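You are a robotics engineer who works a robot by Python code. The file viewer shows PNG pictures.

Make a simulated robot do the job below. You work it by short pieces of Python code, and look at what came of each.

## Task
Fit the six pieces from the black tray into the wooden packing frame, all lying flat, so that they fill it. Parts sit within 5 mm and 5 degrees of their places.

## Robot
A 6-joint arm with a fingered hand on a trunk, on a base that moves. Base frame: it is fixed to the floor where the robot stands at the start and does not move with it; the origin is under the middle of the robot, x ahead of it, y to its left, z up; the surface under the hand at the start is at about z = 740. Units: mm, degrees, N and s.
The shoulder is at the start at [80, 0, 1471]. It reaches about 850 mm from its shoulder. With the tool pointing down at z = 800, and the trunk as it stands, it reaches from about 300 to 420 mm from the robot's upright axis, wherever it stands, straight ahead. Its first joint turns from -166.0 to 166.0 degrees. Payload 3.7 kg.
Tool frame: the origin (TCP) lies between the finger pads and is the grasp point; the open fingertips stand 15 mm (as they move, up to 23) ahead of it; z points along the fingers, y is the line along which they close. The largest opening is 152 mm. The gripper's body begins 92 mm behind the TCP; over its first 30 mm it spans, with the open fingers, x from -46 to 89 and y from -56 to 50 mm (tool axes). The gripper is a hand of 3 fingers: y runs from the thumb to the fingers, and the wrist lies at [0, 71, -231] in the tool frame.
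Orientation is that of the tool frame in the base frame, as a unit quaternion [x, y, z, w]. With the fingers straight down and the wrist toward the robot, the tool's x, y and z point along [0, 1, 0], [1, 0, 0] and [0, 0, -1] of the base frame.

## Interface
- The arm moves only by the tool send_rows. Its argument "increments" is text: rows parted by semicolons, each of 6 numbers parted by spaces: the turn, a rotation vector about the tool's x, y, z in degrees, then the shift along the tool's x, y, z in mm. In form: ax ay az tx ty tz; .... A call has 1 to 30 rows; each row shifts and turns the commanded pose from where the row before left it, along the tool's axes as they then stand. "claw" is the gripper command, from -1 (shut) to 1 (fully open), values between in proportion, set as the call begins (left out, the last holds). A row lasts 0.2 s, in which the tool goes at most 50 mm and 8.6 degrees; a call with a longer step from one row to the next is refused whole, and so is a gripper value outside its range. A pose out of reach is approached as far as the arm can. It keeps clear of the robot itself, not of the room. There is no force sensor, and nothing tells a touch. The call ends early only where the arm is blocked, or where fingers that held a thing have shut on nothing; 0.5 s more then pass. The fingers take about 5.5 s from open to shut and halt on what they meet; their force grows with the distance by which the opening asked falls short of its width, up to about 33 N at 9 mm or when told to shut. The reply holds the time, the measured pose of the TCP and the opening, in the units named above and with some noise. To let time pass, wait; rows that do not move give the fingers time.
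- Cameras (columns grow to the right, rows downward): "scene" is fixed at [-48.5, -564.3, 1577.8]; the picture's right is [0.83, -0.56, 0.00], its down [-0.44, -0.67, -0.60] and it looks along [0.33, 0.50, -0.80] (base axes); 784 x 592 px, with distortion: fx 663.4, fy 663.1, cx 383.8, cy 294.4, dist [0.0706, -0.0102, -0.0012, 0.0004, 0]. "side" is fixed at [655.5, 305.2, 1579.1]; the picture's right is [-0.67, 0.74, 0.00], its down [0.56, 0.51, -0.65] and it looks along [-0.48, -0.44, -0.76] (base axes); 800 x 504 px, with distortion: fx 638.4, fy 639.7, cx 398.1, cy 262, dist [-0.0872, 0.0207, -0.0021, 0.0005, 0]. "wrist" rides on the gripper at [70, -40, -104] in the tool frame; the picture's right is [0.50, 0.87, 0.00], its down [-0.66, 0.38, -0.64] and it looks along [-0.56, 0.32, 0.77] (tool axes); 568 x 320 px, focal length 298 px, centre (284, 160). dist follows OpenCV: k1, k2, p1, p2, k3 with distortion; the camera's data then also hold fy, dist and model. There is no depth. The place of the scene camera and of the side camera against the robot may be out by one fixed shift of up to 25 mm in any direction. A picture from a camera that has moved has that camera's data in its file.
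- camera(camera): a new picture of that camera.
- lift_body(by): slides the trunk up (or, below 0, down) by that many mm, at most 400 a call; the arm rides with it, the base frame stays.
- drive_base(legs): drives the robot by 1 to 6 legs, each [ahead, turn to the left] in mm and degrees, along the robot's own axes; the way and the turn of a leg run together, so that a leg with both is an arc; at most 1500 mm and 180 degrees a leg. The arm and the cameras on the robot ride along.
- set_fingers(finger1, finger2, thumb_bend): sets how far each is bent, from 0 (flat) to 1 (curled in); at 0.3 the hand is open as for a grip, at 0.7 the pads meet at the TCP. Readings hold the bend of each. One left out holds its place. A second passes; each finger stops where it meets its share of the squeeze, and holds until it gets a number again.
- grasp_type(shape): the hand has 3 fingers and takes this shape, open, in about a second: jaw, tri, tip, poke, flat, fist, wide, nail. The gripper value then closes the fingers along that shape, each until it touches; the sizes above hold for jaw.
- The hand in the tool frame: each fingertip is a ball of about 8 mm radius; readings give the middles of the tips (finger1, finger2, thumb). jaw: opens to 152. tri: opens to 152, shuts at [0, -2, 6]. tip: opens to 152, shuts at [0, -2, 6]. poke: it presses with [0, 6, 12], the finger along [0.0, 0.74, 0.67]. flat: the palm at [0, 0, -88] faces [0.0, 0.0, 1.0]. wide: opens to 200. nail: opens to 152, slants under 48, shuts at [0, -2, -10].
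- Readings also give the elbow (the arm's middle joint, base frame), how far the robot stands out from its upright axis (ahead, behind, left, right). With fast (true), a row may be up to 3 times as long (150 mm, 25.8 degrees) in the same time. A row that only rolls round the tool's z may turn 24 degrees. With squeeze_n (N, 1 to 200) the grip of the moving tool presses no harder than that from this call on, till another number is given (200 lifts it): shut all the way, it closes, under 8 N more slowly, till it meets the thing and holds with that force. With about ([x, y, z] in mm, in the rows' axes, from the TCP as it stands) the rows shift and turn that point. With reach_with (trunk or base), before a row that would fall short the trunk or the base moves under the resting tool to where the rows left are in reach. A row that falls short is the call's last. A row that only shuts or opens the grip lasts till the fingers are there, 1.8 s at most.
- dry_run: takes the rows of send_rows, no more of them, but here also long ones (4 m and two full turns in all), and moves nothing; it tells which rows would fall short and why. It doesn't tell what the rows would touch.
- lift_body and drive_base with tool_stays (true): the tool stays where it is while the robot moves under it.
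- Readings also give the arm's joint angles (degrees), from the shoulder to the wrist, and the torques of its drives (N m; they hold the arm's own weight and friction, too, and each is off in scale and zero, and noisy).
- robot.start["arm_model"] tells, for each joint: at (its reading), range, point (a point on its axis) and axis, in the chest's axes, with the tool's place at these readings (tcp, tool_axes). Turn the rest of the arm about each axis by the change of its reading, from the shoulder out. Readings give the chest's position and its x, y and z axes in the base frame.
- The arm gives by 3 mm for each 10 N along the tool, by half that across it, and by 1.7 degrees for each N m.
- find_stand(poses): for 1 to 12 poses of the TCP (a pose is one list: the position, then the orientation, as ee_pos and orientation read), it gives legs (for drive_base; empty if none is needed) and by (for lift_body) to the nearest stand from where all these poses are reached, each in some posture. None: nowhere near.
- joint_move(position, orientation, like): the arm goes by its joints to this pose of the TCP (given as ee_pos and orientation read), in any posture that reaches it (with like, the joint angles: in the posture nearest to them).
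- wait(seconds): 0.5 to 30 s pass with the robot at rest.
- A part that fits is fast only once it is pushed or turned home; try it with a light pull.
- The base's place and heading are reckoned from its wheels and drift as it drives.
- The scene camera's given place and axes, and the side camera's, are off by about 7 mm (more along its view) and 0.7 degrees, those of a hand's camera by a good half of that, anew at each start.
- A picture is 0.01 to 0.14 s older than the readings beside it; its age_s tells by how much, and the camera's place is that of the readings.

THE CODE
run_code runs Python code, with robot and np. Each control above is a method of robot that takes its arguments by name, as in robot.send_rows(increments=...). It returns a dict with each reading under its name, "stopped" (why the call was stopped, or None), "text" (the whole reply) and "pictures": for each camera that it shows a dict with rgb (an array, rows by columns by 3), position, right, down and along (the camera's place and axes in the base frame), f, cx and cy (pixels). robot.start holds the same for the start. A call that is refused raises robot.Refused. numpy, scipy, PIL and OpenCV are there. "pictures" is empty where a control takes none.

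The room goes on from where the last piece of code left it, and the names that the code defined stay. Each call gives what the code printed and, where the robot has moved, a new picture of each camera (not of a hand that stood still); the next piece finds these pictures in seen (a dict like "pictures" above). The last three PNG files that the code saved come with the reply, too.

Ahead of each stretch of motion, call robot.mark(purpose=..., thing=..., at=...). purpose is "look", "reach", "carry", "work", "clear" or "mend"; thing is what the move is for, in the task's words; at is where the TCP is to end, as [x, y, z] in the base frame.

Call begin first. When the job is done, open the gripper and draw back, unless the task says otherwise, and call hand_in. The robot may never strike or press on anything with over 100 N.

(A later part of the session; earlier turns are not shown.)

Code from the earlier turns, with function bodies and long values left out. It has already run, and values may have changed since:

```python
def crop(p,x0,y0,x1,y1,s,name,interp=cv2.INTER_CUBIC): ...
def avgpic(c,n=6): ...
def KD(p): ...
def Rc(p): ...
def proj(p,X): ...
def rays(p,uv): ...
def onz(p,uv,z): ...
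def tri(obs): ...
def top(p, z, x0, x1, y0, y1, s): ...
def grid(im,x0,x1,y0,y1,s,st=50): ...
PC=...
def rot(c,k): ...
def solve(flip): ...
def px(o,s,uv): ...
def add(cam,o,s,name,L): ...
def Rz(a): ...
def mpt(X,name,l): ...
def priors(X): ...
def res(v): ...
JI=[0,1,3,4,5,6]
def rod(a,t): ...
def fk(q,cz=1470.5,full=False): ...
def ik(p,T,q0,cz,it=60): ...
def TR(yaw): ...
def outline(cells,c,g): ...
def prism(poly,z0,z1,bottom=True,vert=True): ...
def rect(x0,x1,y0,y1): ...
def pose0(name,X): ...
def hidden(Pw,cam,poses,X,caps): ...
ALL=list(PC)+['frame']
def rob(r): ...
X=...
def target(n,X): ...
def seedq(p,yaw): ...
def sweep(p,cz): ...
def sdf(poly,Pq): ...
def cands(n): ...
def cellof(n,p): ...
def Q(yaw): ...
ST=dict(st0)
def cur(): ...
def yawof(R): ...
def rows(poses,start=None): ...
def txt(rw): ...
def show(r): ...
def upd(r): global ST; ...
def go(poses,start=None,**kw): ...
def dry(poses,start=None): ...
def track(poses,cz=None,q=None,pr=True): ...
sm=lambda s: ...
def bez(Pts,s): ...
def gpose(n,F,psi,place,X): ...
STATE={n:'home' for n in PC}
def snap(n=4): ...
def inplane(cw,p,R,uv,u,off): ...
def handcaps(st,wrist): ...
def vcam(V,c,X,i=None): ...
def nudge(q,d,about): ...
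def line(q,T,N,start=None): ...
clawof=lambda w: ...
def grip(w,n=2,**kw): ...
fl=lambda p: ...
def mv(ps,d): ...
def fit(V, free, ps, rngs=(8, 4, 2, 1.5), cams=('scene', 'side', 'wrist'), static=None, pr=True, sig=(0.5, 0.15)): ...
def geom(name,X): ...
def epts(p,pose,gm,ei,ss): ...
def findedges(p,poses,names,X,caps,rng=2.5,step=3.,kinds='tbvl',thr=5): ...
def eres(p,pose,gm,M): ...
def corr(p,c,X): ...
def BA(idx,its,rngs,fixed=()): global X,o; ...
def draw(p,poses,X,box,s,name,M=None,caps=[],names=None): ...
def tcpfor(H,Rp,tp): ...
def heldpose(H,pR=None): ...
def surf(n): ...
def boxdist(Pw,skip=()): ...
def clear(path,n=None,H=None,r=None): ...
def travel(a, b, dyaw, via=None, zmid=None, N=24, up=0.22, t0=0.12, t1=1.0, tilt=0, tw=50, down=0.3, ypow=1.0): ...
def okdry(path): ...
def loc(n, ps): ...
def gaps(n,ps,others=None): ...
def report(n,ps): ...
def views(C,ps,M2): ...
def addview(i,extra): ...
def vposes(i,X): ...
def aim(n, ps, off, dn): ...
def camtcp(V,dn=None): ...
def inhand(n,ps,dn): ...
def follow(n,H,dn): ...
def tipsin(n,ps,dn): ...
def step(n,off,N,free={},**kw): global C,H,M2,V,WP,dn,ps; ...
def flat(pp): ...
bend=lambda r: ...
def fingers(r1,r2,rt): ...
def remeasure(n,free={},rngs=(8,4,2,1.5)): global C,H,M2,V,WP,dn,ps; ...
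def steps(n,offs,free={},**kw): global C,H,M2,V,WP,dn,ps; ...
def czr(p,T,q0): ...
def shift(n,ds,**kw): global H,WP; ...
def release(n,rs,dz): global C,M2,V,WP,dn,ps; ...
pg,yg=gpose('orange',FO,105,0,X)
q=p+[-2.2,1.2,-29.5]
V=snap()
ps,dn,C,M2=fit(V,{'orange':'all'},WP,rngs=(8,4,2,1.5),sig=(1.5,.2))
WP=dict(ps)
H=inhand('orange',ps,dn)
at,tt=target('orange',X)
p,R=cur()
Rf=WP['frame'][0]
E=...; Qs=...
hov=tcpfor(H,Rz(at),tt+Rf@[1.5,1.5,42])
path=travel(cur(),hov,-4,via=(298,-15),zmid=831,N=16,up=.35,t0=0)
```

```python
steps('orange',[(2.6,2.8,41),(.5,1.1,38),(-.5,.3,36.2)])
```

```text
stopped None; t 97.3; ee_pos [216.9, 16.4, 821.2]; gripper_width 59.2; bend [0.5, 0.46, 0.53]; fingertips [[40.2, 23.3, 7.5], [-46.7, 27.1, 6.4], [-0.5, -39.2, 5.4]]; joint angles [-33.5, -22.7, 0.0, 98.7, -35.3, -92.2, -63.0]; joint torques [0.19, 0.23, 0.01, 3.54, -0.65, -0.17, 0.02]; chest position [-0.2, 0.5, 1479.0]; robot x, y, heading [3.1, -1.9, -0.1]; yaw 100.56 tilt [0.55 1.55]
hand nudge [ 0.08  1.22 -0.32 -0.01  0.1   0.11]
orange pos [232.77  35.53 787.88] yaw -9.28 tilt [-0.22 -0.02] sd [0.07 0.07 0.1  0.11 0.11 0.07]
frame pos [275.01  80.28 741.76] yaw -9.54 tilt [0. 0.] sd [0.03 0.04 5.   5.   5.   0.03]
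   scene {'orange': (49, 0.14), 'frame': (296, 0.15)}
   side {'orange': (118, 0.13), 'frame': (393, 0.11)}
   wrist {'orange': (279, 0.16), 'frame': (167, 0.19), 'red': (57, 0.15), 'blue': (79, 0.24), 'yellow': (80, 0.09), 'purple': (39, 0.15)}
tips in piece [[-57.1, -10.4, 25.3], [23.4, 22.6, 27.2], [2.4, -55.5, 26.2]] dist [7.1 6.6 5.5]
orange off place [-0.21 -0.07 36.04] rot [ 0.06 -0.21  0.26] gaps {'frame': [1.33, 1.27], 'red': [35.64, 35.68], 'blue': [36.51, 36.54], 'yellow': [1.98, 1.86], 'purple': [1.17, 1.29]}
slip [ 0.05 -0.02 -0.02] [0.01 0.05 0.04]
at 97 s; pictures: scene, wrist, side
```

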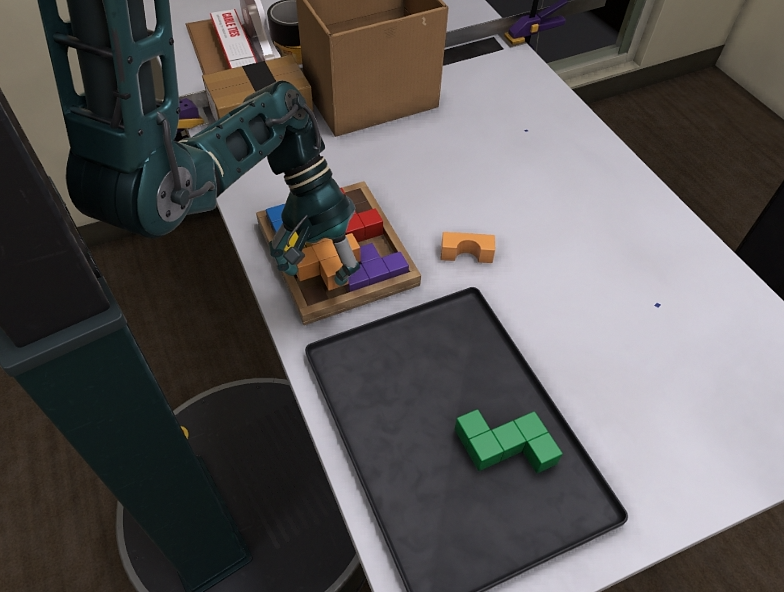

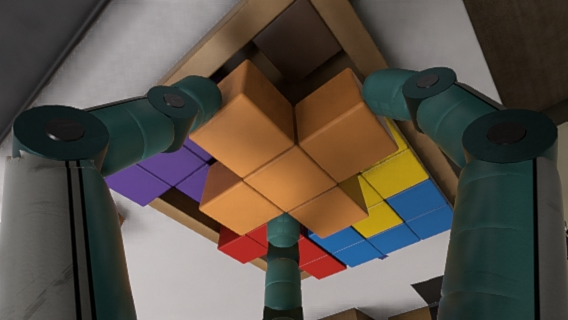

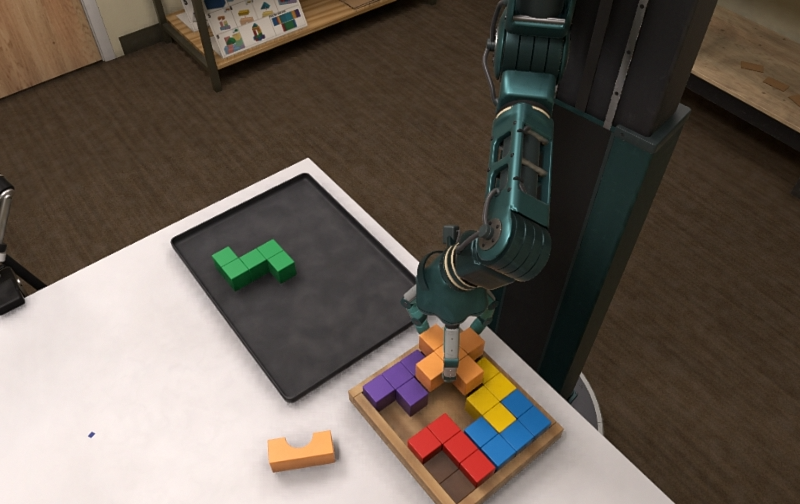

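```python
shift('orange',[(0,0,-3),(0,0,-8),(0,0,-13),(0,0,-15.5)])
g=gaps('orange',ps)
if min(min(v) for v in g.values())>.8:
    d,_=loc('orange',ps)
    shift('orange',[(0,0,-3),(0,0,-9),((-.4-d[0])*.6,(-.5-d[1])*.6,-15.5),(-.4-d[0],-.5-d[1],1.3-d[2])])
```

```text
stopped None; t 98.4; ee_pos [218.3, 17.2, 806.0]; gripper_width 59.0; bend [0.5, 0.46, 0.53]; fingertips [[40.2, 23.3, 7.5], [-46.7, 27.1, 6.4], [-0.5, -39.2, 5.4]]; joint angles [-33.3, -21.6, 0.0, 94.4, -35.4, -89.4, -61.3]; joint torques [0.09, -0.19, -0.03, 3.69, -0.57, -0.25, 0.1]; chest position [-0.2, 0.5, 1479.0]; robot x, y, heading [3.1, -1.9, -0.1]; yaw 100.57 tilt [0.54 1.66]
hand nudge [-0.5   0.64 -0.15 -0.03  0.1   0.08]
orange pos [233.24  35.29 772.27] yaw -9.33 tilt [-0.22  0.09] sd [0.07 0.07 0.09 0.11 0.11 0.08]
frame pos [275.    80.28 741.76] yaw -9.54 tilt [0. 0.] sd [0.03 0.04 5.   5.   5.   0.03]
   scene {'orange': (47, 0.13), 'frame': (301, 0.15)}
   side {'orange': (93, 0.12), 'frame': (389, 0.1)}
   wrist {'orange': (268, 0.14), 'frame': (165, 0.18), 'red': (65, 0.12), 'blue': (83, 0.22), 'yellow': (86, 0.1), 'purple': (50, 0.18)}
tips in piece [[-57.1, -10.6, 25.3], [23.4, 22.5, 27.3], [2.5, -55.5, 26.0]] dist [7.1 6.5 5.5]
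slip [-0.01 -0.01 -0.02] [0.17 0.03 0.08]
orange off place [ 0.31 -0.23 20.43] rot [-0.05 -0.23  0.21] gaps {'frame': [1.43, 1.44], 'red': [35.81, 35.79], 'blue': [36.66, 36.63], 'yellow': [2.53, 2.4], 'purple': [0.71, 0.84]}
at 98 s; pictures: scene, wrist, side
```

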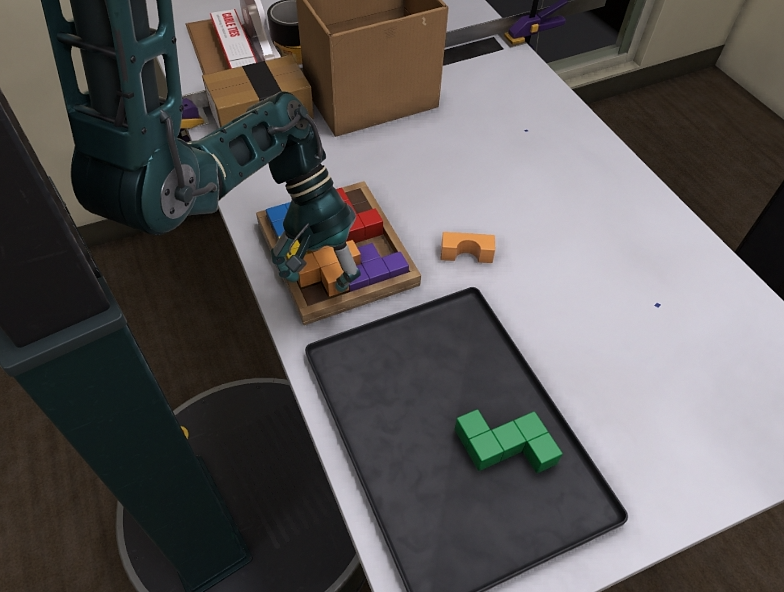

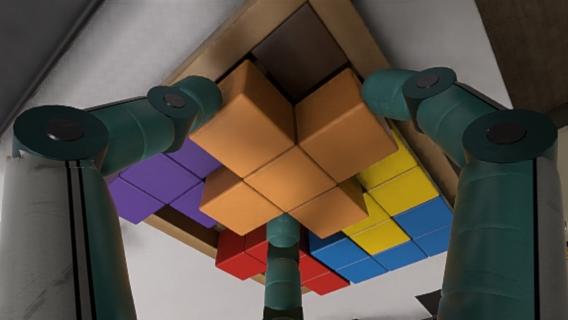

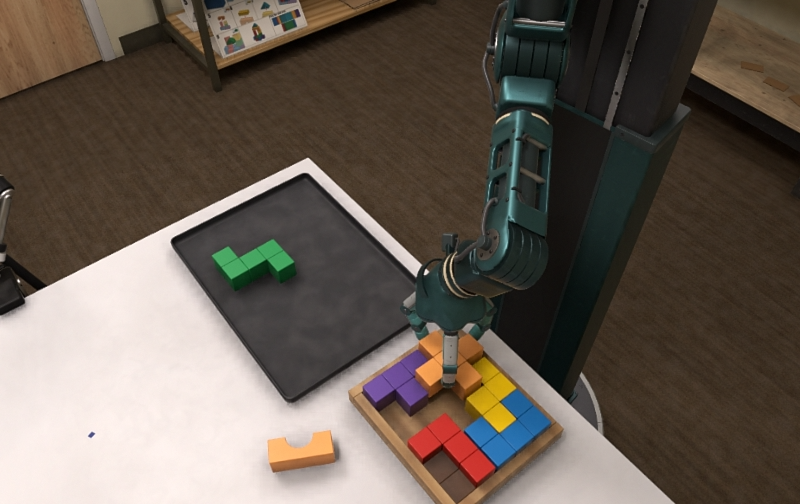

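```python
shift('orange',[(-.3,0,-3),(-.6,0,-9),(-.7,-.2,-15.5),(-.8,-.3,-19.2)])
```

```text
stopped None; t 99.6; ee_pos [216.8, 16.9, 786.8]; gripper_width 58.9; bend [0.5, 0.46, 0.53]; fingertips [[40.2, 23.3, 7.5], [-46.7, 27.1, 6.4], [-0.5, -39.2, 5.4]]; joint angles [-33.5, -20.3, 0.0, 89.0, -35.4, -86.1, -58.7]; joint torques [-0.27, 0.08, -0.23, 3.26, -0.45, -0.33, 0.04]; chest position [-0.3, 0.4, 1479.0]; robot x, y, heading [3.1, -1.9, -0.1]; yaw 100.45 tilt [0.54 1.66]
hand nudge [ 0.23  1.27 -0.89 -0.03  0.08  0.03]
orange pos [231.91  35.01 753.11] yaw -9.41 tilt [-0.3  0.1] sd [0.07 0.08 0.09 0.12 0.11 0.1 ]
frame pos [275.    80.28 741.76] yaw -9.54 tilt [0. 0.] sd [0.03 0.04 5.   5.   5.   0.03]
   scene {'orange': (24, 0.08), 'frame': (288, 0.16)}
   side {'orange': (75, 0.12), 'frame': (391, 0.1)}
   wrist {'orange': (207, 0.12), 'frame': (157, 0.15), 'red': (71, 0.15), 'blue': (77, 0.21), 'yellow': (115, 0.14), 'purple': (87, 0.18)}
tips in piece [[-57.1, -10.7, 25.4], [23.3, 22.5, 27.2], [2.4, -55.6, 26.0]] dist [7.1 6.5 5.6]
slip [-0.12  0.02  0.01] [ 0.01 -0.05  0.03]
orange off place [-0.95 -0.73  1.26] rot [-0.05 -0.31  0.13] gaps {'frame': [0.62, 0.53], 'red': [36.47, 36.45], 'blue': [37.17, 37.14], 'yellow': [1.29, 1.12], 'purple': [2.05, 2.16]}
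at 100 s; pictures: scene, wrist, side
```

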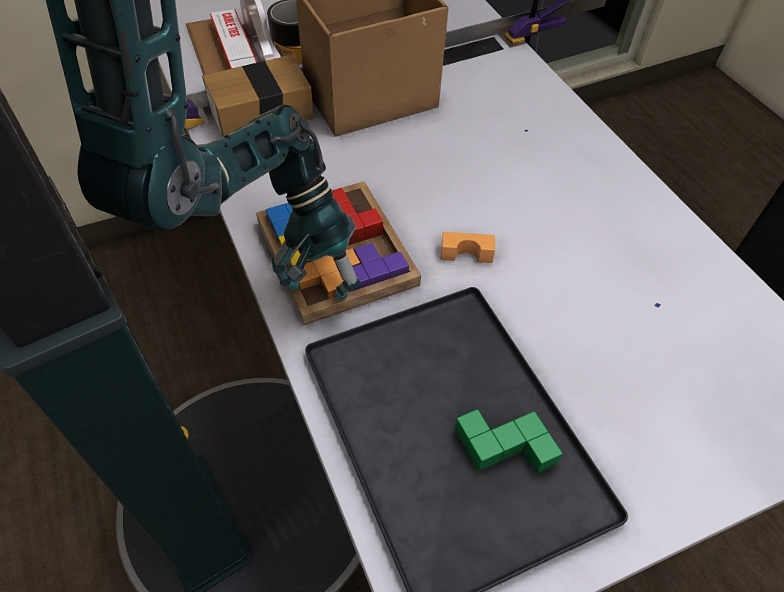

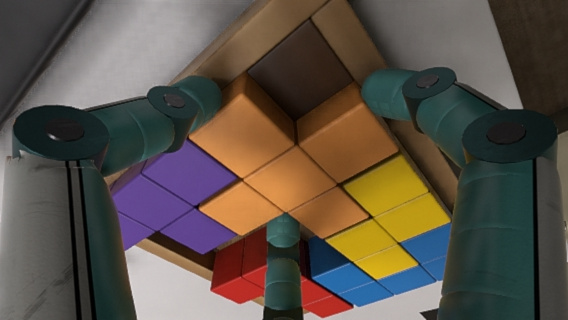

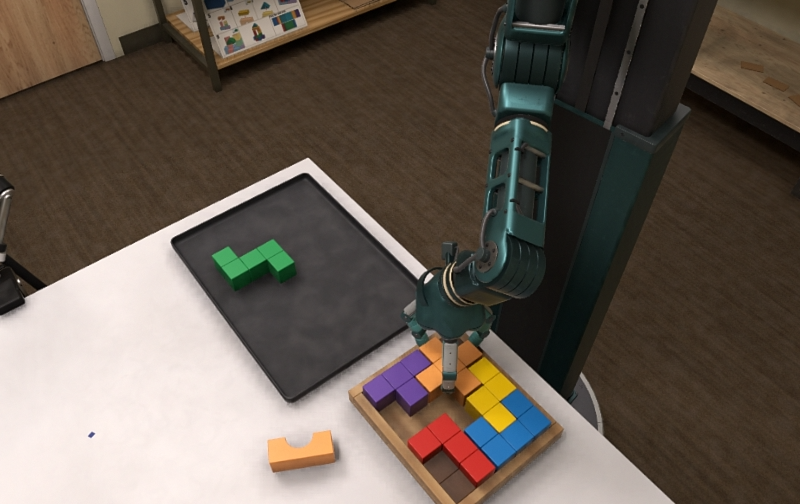

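```python
release('orange',(52.5,60,47),1)
ps,dn,C,M2=fit(V,{n:'flat' for n in ALL},ps,rngs=(2,1.5),sig=(1.5,.2),pr=False)
for n in PC:
    if n!='green': report(n,ps)
print(ps['green'][1],WP['green'][1])
draw(C['wrist'],ps,X,(60,0,510,320),3,'a.png',M2['wrist'],handcaps(ST,1));
```

```text
stopped None; t 100.7; ee_pos [216.6, 16.9, 787.3]; gripper_width 73.8; bend [0.46, 0.42, 0.49]; fingertips [[47.5, 26.8, 6.4], [-54.5, 31.1, 5.7], [0.1, -48.2, 5.3]]; joint angles [-33.5, -20.4, 0.0, 89.2, -35.4, -86.2, -58.7]; joint torques [-0.13, -0.51, 0.02, 3.17, -0.48, -0.31, 0.05]; chest position [-0.4, 0.4, 1479.0]; robot x, y, heading [3.1, -1.9, -0.1]; yaw 100.45 tilt [0.54 1.66]
hand nudge [ 0.29  1.34 -0.99 -0.02  0.06  0.06]
orange pos [231.79  34.67 751.8 ] yaw -9.54 tilt [-0.03 -0.04] sd [0.07 0.07 0.08 0.11 0.11 0.09]
frame pos [275.    80.24 741.76] yaw -9.54 tilt [0. 0.] sd [0.03 0.04 5.   5.   5.   0.03]
   scene {'orange': (28, 0.07), 'frame': (281, 0.14)}
   side {'orange': (83, 0.08), 'frame': (394, 0.1)}
   wrist {'orange': (234, 0.08), 'frame': (189, 0.22), 'red': (75, 0.15), 'blue': (80, 0.2), 'yellow': (118, 0.14), 'purple': (102, 0.17)}
tips in piece [[-65.3, -9.6, 27.9], [29.0, 29.4, 30.1], [5.0, -63.8, 27.8]] dist [15.3 13.  13.8]
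orange off place [-1.02 -1.05 -0.05] rot [ 0.04 -0.02  0.  ] gaps {'frame': [0.58, 0.58], 'red': [36.94, 36.97], 'blue': [37.5, 37.52], 'yellow': [1.27, 1.26], 'purple': [1.73, 1.7]}
orange off place [-0.98 -1.04 -0.05] rot [ 0.04 -0.02  0.01] gaps {'frame': [0.63, 0.62], 'red': [36.89, 36.92], 'blue': [37.53, 37.55], 'yellow': [1.37, 1.36], 'purple': [1.64, 1.62]}
red off place [ 0.64 -0.06 -0.  ] rot [ 0.    0.   -0.02] gaps {'frame': [0.97, 0.97], 'orange': [36.89, 36.92], 'blue': [3.08, 3.08], 'yellow': [37.14, 37.14], 'purple': [36.68, 36.68]}
blue off place [-0.8   0.72 -0.  ] rot [0.   0.   0.12] gaps {'frame': [0.77, 0.77], 'orange': [37.53, 37.55], 'red': [3.08, 3.08], 'yellow': [0.79, 0.79], 'purple': [71.63, 71.63]}
yellow off place [-0.8   1.64 -0.  ] rot [0.   0.   0.21] gaps {'frame': [0.75, 0.75], 'orange': [1.37, 1.36], 'red': [37.14, 37.14], 'blue': [0.79, 0.79], 'purple': [52.61, 52.61]}
purple off place [-0.32 -0.98 -0.  ] rot [ 0.    0.   -0.05] gaps {'frame': [0.7, 0.7], 'orange': [1.64, 1.61], 'red': [36.68, 36.68], 'blue': [71.63, 71.63], 'yellow': [52.61, 52.61]}
[ 289.99477647 -339.72941774  745.47325844] [ 290.0041747  -339.67295606  745.47325844]
at 101 s; pictures: scene, wrist, side, a.png
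```

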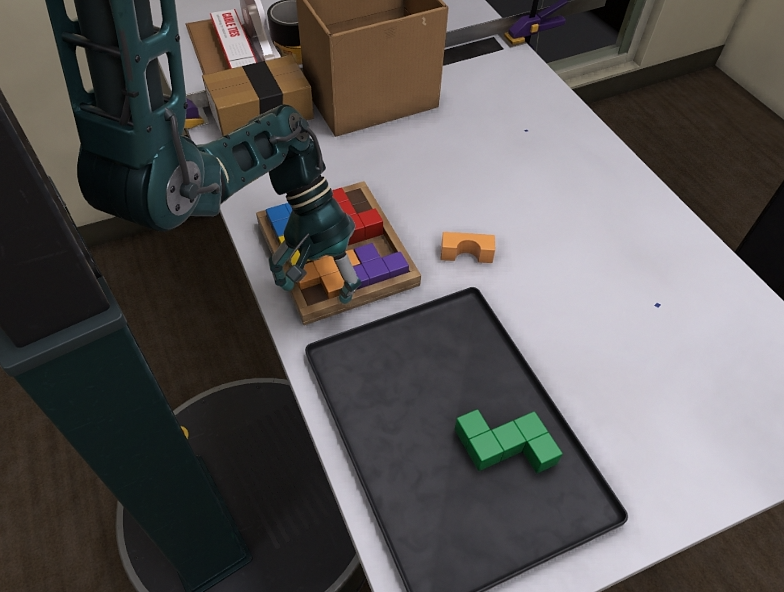

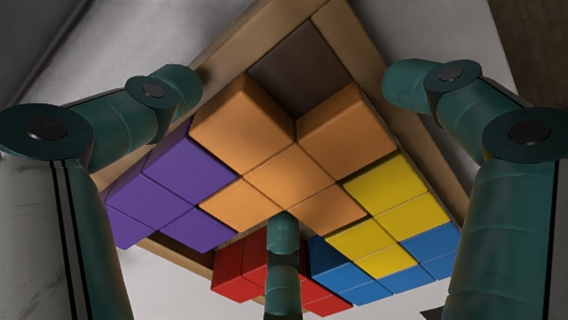

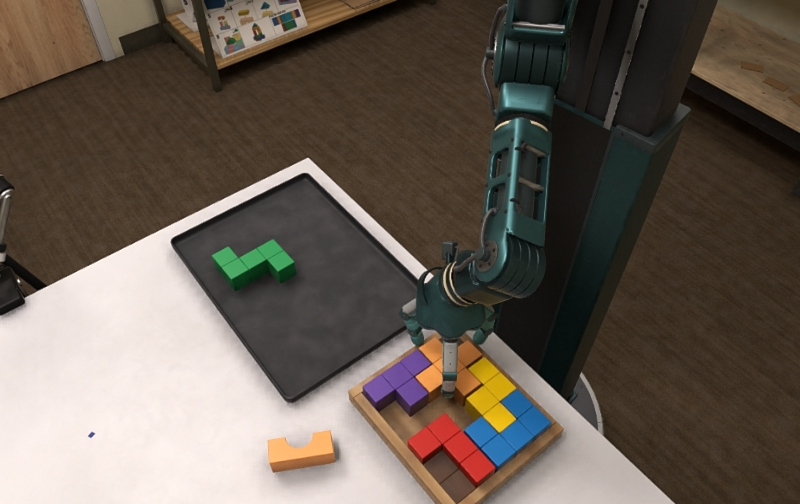

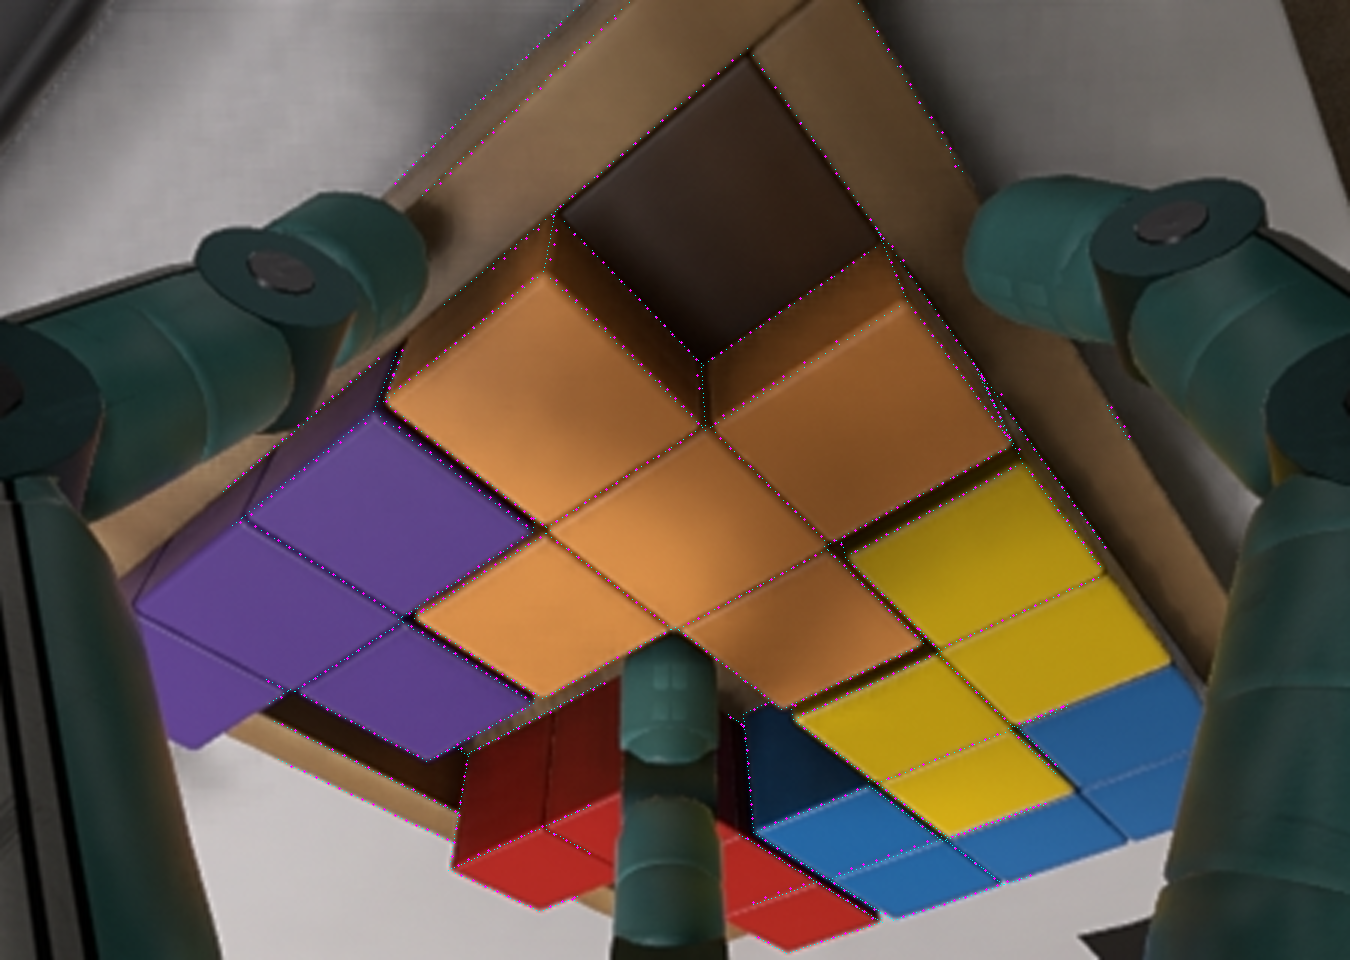

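```python
WP=dict(ps);WP['orange']=flat(ps['orange'])
FG,PG=(8,-5),116;pg,yg=gpose('green',FG,PG,0,X)
path=travel(cur(),(np.array([pg[0],pg[1],808.]),TR(yg)),7,via=(300,-40),zmid=815,N=19,up=.24,t0=.19)
Qs,E=track(path+[(np.array([pg[0],pg[1],779.]),TR(yg))],pr=False);print(Qs[1::3][:,JI].round(),E.max());clear(path[:4]);clear(path[4:],r=74)
if okdry(path+[(np.array([pg[0],pg[1],779.]),TR(yg))]):
    go(path[:4]);robot.mark(purpose='reach',thing='green piece',at=fl([pg[0],pg[1],779]))
    go(path[4:],start=path[3],claw=clawof(134))
    V=snap();ps,dn,C,M2=fit(V,{'green':'flat'},WP,rngs=(6,3,2,1.5),sig=(1.5,.2));tipsin('green',ps,dn)
    ps,dn,C,M2=fit(V,{n:'flat' for n in ALL},ps,rngs=(2,1.5),sig=(1.5,.2),pr=False)
    for n in PC:
        if n!='green': print(n,[a.round(2) for a in loc(n,ps)])
    draw(C['wrist'],ps,X,(60,0,510,320),3,'a.png',M2['wrist'],handcaps(ST,1))
```

```text
[[ -33.  -21.   93.  -35.  -88.  -60.]
 [ -32.  -22.   97.  -36.  -90.  -64.]
 [ -18.  -21.   96.  -39.  -82.  -76.]
 [   8.  -17.   93.  -40.  -65.  -98.]
 [  36.   -7.   85.  -31.  -49. -127.]
 [  52.    7.   68.  -22.  -39. -146.]
 [  55.   15.   48.  -25.  -27. -143.]] 0.04190301885366307
clearance 4o 7o 14o 19o
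clearance 24o 22o 19p 18p 17p 17p 18p 41p 56g 37g 21g 19g 17g 20g 20g
every row is in reach
stopped None; t 101.7; ee_pos [215.3, 16.7, 811.2]; gripper_width 73.6; bend [0.46, 0.42, 0.49]; fingertips [[47.5, 26.8, 6.4], [-53.3, 31.1, 5.7], [0.1, -48.2, 5.3]]; joint angles [-33.5, -22.3, 0.0, 96.6, -35.3, -90.7, -61.9]; joint torques [-0.26, -0.48, -0.04, 3.04, -0.49, -0.36, 0.04]; chest position [-0.5, 0.4, 1479.0]; robot x, y, heading [3.1, -1.9, -0.1]; yaw 100.57 tilt [0.54 1.66]
stopped None; t 105.1; ee_pos [296.6, -345.7, 808.9]; gripper_width 133.2; bend [0.35, 0.35, 0.35]; fingertips [[65.2, 38.4, 5.7], [-65.0, 36.7, 5.8], [-0.4, -74.9, 7.7]]; joint angles [54.7, 11.1, 0.0, 61.6, -20.2, -35.6, -149.8]; joint torques [-0.35, 7.91, -0.08, 4.25, -0.27, 0.49, 0.07]; chest position [-0.3, 0.2, 1479.0]; robot x, y, heading [3.1, -1.9, -0.1]; yaw 107.49 tilt [-0.31 -0.28]
hand nudge [-0.51 -0.05  0.66  0.07 -0.1   0.02]
green pos [ 289.98 -339.77  745.47] yaw -8.43 tilt [0. 0.] sd [0.1  0.09 5.   5.   5.   0.13]
   scene {'green': (90, 0.08)}
   side {'green': (99, 0.07)}
   wrist {'green': (289, 0.14)}
tips in piece [[-67.3, 1.1, 57.8], [50.5, 56.5, 57.0], [41.2, -72.1, 56.0]] dist [17.3 40.5 22.1]
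orange [array([-0.86, -1.05, -0.  ]), array([ 0.  ,  0.  , -0.16])]
red [array([ 0.63, -0.11, -0.  ]), array([ 0.  ,  0.  , -0.19])]
blue [array([-0.75,  0.66, -0.  ]), array([0.  , 0.  , 0.12])]
yellow [array([-0.74,  1.58, -0.  ]), array([0.  , 0.  , 0.14])]
purple [array([-0.27, -1.1 , -0.  ]), array([ 0. ,  0. , -0.1])]
at 105 s; pictures: scene, wrist, side, a.png
```

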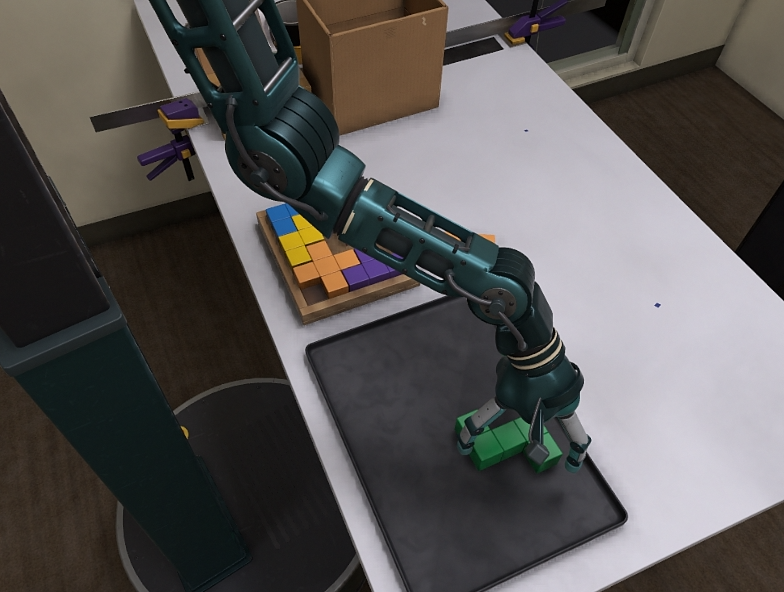

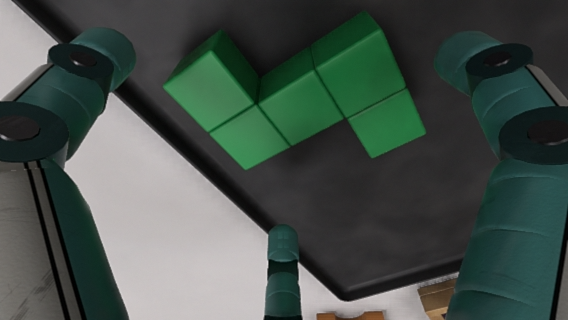

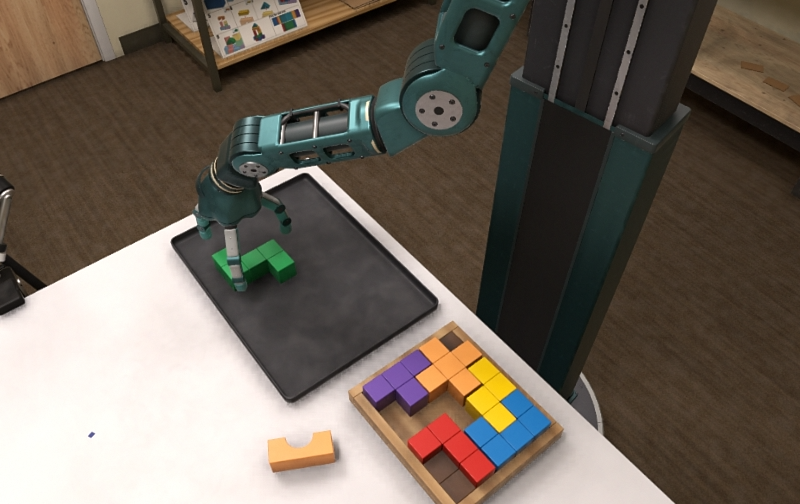

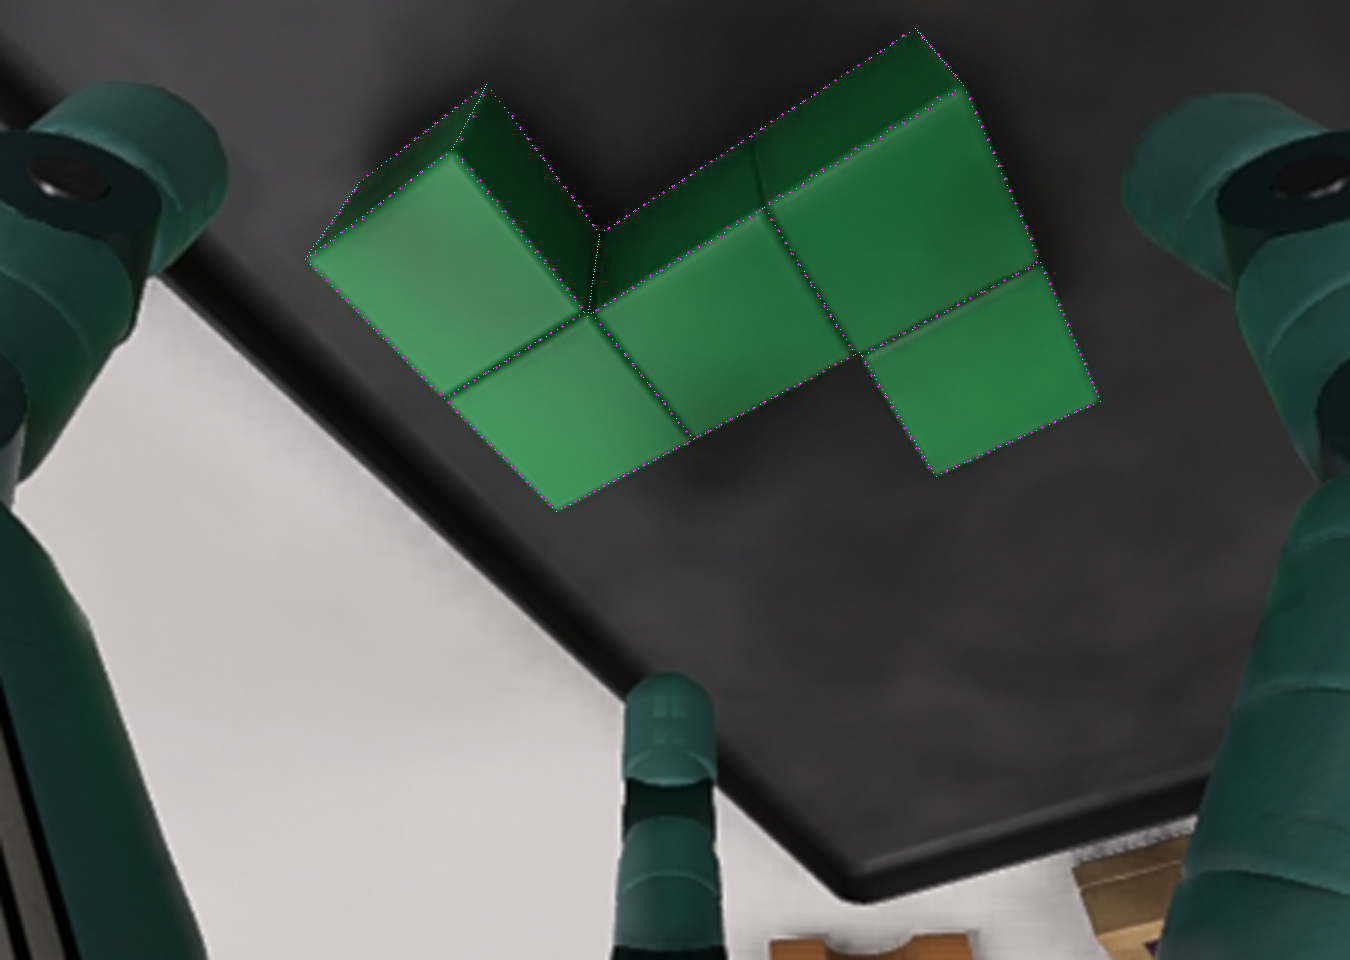

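```python
WP=dict(ps);p,R=cur()
go(line(p+[0,0,-30],TR(yg),5));fingers(69,40,62);fingers(60.5,27,54.5)
V=snap();ps,dn,C,M2=fit(V,{'green':'all'},WP,rngs=(8,4,2,1.5),sig=(1.5,.2));tipsin('green',ps,dn)
WP=dict(ps);H=inhand('green',ps,dn);at,tt=target('green',X)
robot.mark(purpose='carry',thing='green piece',at=fl(tcpfor(H,Rz(at),tt+[0,0,14])[0]))
p,R=cur();go(line(p+[0,0,34],R,5));STATE['green']='held';remeasure('green',{'frame':'flat'})
Rf=WP['frame'][0]
hov=tcpfor(H,Rz(at),tt+Rf@[-.8,-1.5,42])
path=travel(cur(),hov,0,via=(320,-140),zmid=832,N=19,up=.5,t0=0)
Qs,E=track(path,pr=False);print(Qs[::3][:,JI].round(),E.max());clear(path,'green',H);dry(path+[(hov[0]-[0,0,30],hov[1])])
```

```text
stopped None; t 106.5; ee_pos [295.0, -345.2, 779.5]; gripper_width 133.2; bend [0.35, 0.35, 0.35]; fingertips [[65.2, 38.4, 5.7], [-65.0, 36.7, 5.8], [-0.4, -74.9, 7.7]]; joint angles [55.2, 14.8, 0.0, 48.5, -24.9, -26.9, -144.1]; joint torques [0.06, 9.01, -0.1, 3.33, -0.23, 0.5, 0.08]; chest position [-0.4, 0.2, 1479.0]; robot x, y, heading [3.1, -1.9, -0.1]; yaw 107.49 tilt [0.1  0.13]
stopped None; t 107.7; ee_pos [294.9, -345.1, 779.6]; gripper_width 102.3; bend [0.37, 0.52, 0.42]; fingertips [[61.9, 35.9, 5.4], [-37.0, 20.5, 6.6], [0.1, -64.7, 7.5]]; joint angles [55.2, 14.8, 0.0, 48.6, -24.8, -26.9, -144.1]; joint torques [-0.19, 8.78, -0.12, 3.55, -0.17, 0.44, 0.02]; chest position [-0.4, 0.2, 1479.0]; robot x, y, heading [3.1, -1.9, -0.1]; yaw 107.49 tilt [0.1  0.13]
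stopped None; t 108.8; ee_pos [294.8, -345.2, 779.8]; gripper_width 87.5; bend [0.42, 0.56, 0.45]; fingertips [[54.1, 31.0, 6.1], [-30.8, 17.3, 7.5], [0.4, -56.0, 6.1]]; joint angles [55.3, 14.8, 0.0, 48.6, -24.5, -26.9, -144.4]; joint torques [-0.41, 8.77, 0.12, 3.36, -0.18, 0.52, 0.08]; chest position [-0.6, 0.2, 1479.0]; robot x, y, heading [3.1, -1.9, -0.1]; yaw 107.49 tilt [0.1  0.13]
hand nudge [ 0.5   0.19  0.65  0.   -0.    0.03]
green pos [ 290.47 -339.54  745.59] yaw -8.14 tilt [0.27 0.27] sd [0.12 0.13 0.18 0.19 0.2  0.15]
   scene {'green': (51, 0.12)}
   side {'green': (100, 0.09)}
   wrist {'green': (279, 0.12)}
tips in piece [[-56.2, -1.1, 26.3], [26.3, 23.3, 25.6], [29.8, -56.3, 26.3]] dist [6.2 7.3 6.3]
stopped None; t 110.1; ee_pos [296.8, -346.6, 812.5]; gripper_width 83.6; bend [0.43, 0.55, 0.46]; fingertips [[51.0, 30.3, 5.6], [-30.7, 17.1, 9.0], [-0.3, -55.1, 6.6]]; joint angles [55.1, 10.8, 0.0, 62.8, -18.8, -36.4, -151.0]; joint torques [-0.32, 8.3, 0.1, 4.5, -0.13, 0.45, -0.02]; chest position [-0.2, 0.1, 1479.0]; robot x, y, heading [3.1, -1.9, -0.1]; yaw 107.49 tilt [0.11 0.02]
hand nudge [ 0.2   0.5   0.72  0.04 -0.02 -0.01]
green pos [ 294.53 -339.72  778.08] yaw -6.99 tilt [1.84 1.03] sd [0.11 0.13 0.17 0.19 0.19 0.14]
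frame pos [274.97  80.29 741.76] yaw -9.53 tilt [0. 0.] sd [0.04 0.05 5.   5.   5.   0.03]
   scene {'green': (55, 0.12), 'frame': (229, 0.16)}
   side {'green': (113, 0.1), 'frame': (436, 0.1)}
   wrist {'green': (268, 0.16)}
tips in piece [[-56.5, 0.1, 26.3], [23.4, 21.9, 25.9], [25.6, -56.4, 26.6]] dist [6.5 5.9 6.4]
slip [-2.53 -0.87  0.95] [ 0.05  1.62 -1.17]
[[  55.   10.   63.  -19.  -37. -151.]
 [  49.    4.   74.  -22.  -42. -145.]
 [  37.   -5.   86.  -29.  -50. -131.]
 [  17.  -12.   93.  -37.  -62. -110.]
 [  -7.  -14.   94.  -40.  -76.  -90.]
 [ -24.  -11.   92.  -39.  -87.  -76.]
 [ -30.  -10.   90.  -39.  -90.  -71.]] 0.02235762839318808
clearance 243f 233f 219f 199f 176f 151f 123f 94f 65f 40f 17p 13p 13p 13p 12p 11r 10p 9p 9p
20 rows, max turn 0.2 shift 31.3 every row is in reach
fingertips at the last pose, as now bent (base frame): [[248.0, 66.0, 790.0], [330.0, 76.0, 790.0], [319.0, -2.0, 791.0]]
at 110 s; pictures: scene, wrist, side
```

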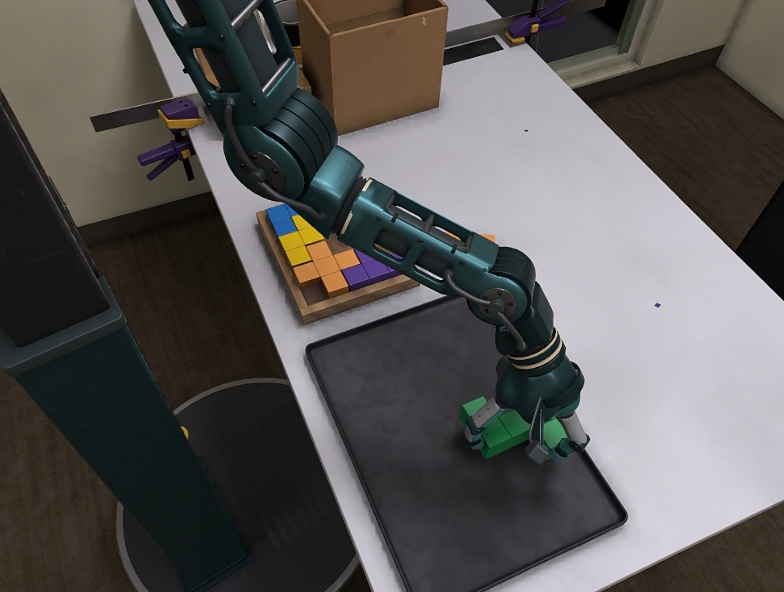

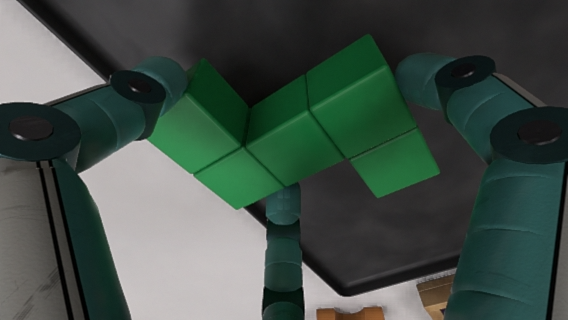

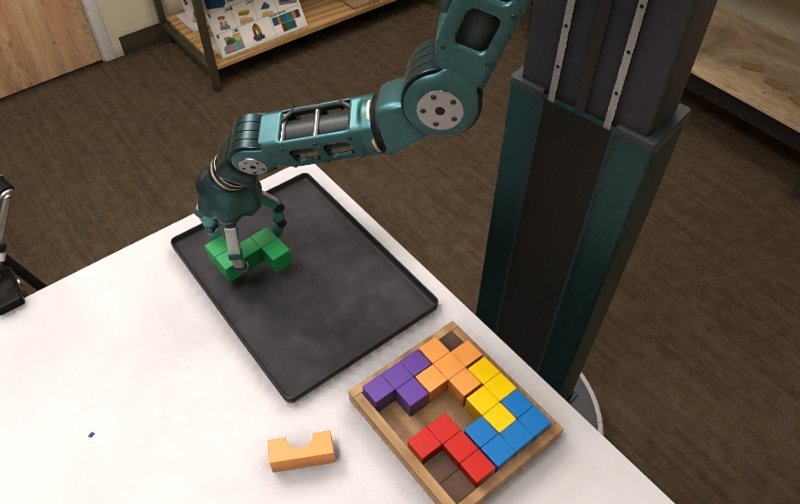

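```python
upd(robot.wait(seconds=.6));remeasure('green',{'frame':'flat'})
```

```text
stopped None; t 110.7; ee_pos [296.6, -346.5, 812.9]; gripper_width 83.6; bend [0.43, 0.55, 0.46]; fingertips [[51.0, 30.3, 5.6], [-30.7, 17.1, 9.0], [-0.3, -55.1, 6.6]]; joint angles [55.1, 10.8, 0.0, 62.9, -18.8, -36.6, -151.1]; joint torques [-0.14, 8.45, -0.04, 4.24, -0.21, 0.55, 0.02]; chest position [-0.3, 0.2, 1479.0]; robot x, y, heading [3.1, -1.9, -0.1]; yaw 107.49 tilt [0.11 0.02]
hand nudge [ 0.08  0.57  0.74  0.04 -0.04 -0.01]
green pos [ 294.32 -339.5   778.49] yaw -6.95 tilt [1.85 1.  ] sd [0.11 0.13 0.16 0.19 0.19 0.14]
frame pos [274.97  80.29 741.76] yaw -9.53 tilt [0. 0.] sd [0.04 0.05 5.   5.   5.   0.03]
   scene {'green': (55, 0.1), 'frame': (230, 0.15)}
   side {'green': (111, 0.1), 'frame': (436, 0.1)}
   wrist {'green': (267, 0.15)}
tips in piece [[-56.5, 0.2, 26.3], [23.4, 22.0, 25.9], [25.6, -56.4, 26.7]] dist [6.5 6.  6.4]
slip [ 0. -0. -0.] [-0.01 -0.   -0.01]
at 111 s; pictures: scene, wrist, side
```

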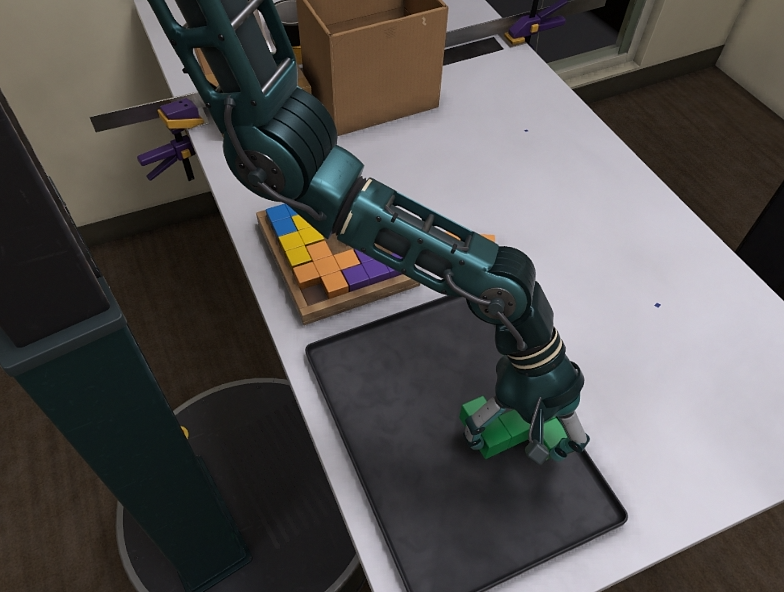

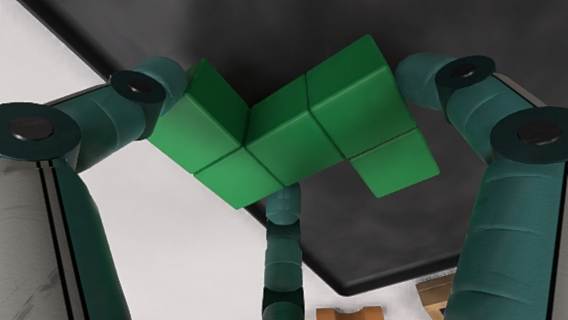

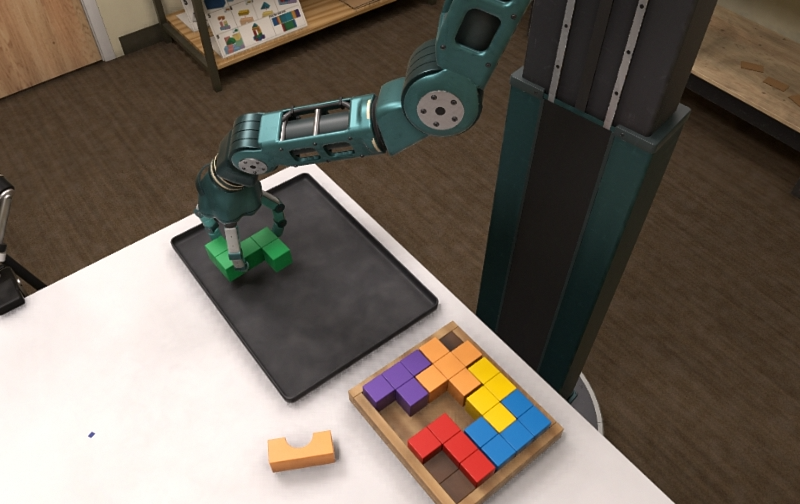

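```python
hov=tcpfor(H,Rz(at),tt+Rf@[-1.2,-2,42])
path=travel(cur(),hov,0,via=(320,-140),zmid=832,N=19,up=.5,t0=0)
if okdry(path):
    go(path);remeasure('green',{'frame':'flat'},rngs=(6,3,2,1.5));report('green',ps);views(C,ps,M2)
```

```text
every row is in reach
stopped None; t 114.9; ee_pos [305.1, 50.3, 827.3]; gripper_width 83.6; bend [0.43, 0.55, 0.46]; fingertips [[51.0, 30.3, 5.6], [-30.7, 17.1, 9.0], [-0.3, -55.1, 6.6]]; joint angles [-29.9, -9.7, 0.0, 90.1, -38.5, -90.3, -71.0]; joint torques [0.34, 3.5, -0.08, 3.6, -0.66, -0.21, 0.03]; chest position [-0.3, 0.4, 1479.0]; robot x, y, heading [3.1, -1.9, -0.1]; yaw 104.96 tilt [1.94 1.06]
hand nudge [-0.63  1.66 -0.84 -0.02  0.04 -0.02]
green pos [305.03  57.88 792.88] yaw -9.29 tilt [-0.05 -0.04] sd [0.06 0.07 0.08 0.13 0.12 0.07]
frame pos [275.    80.27 741.76] yaw -9.52 tilt [0. 0.] sd [0.04 0.05 5.   5.   5.   0.03]
   scene {'green': (65, 0.17), 'frame': (279, 0.17)}
   side {'green': (129, 0.11), 'frame': (365, 0.12)}
   wrist {'green': (273, 0.24), 'frame': (53, 0.13), 'orange': (77, 0.25), 'red': (40, 0.3), 'blue': (20, 0.29), 'yellow': (74, 0.14), 'purple': (96, 0.17)}
tips in piece [[-56.4, 0.2, 26.5], [23.5, 21.8, 26.0], [25.4, -56.6, 26.7]] dist [6.4 5.8 6.6]
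slip [-0.02  0.07  0.12] [ 0.05 -0.01 -0.16]
green off place [-0.72 -0.1  41.03] rot [ 0.04 -0.05  0.23] gaps {'frame': [2.13, 2.14], 'orange': [1.72, 1.7], 'red': [1.36, 1.39], 'blue': [2.68, 2.71], 'yellow': [1.62, 1.59], 'purple': [1.31, 1.28]}
at 115 s; pictures: scene, wrist, side, a.png, b.png, c.png
```

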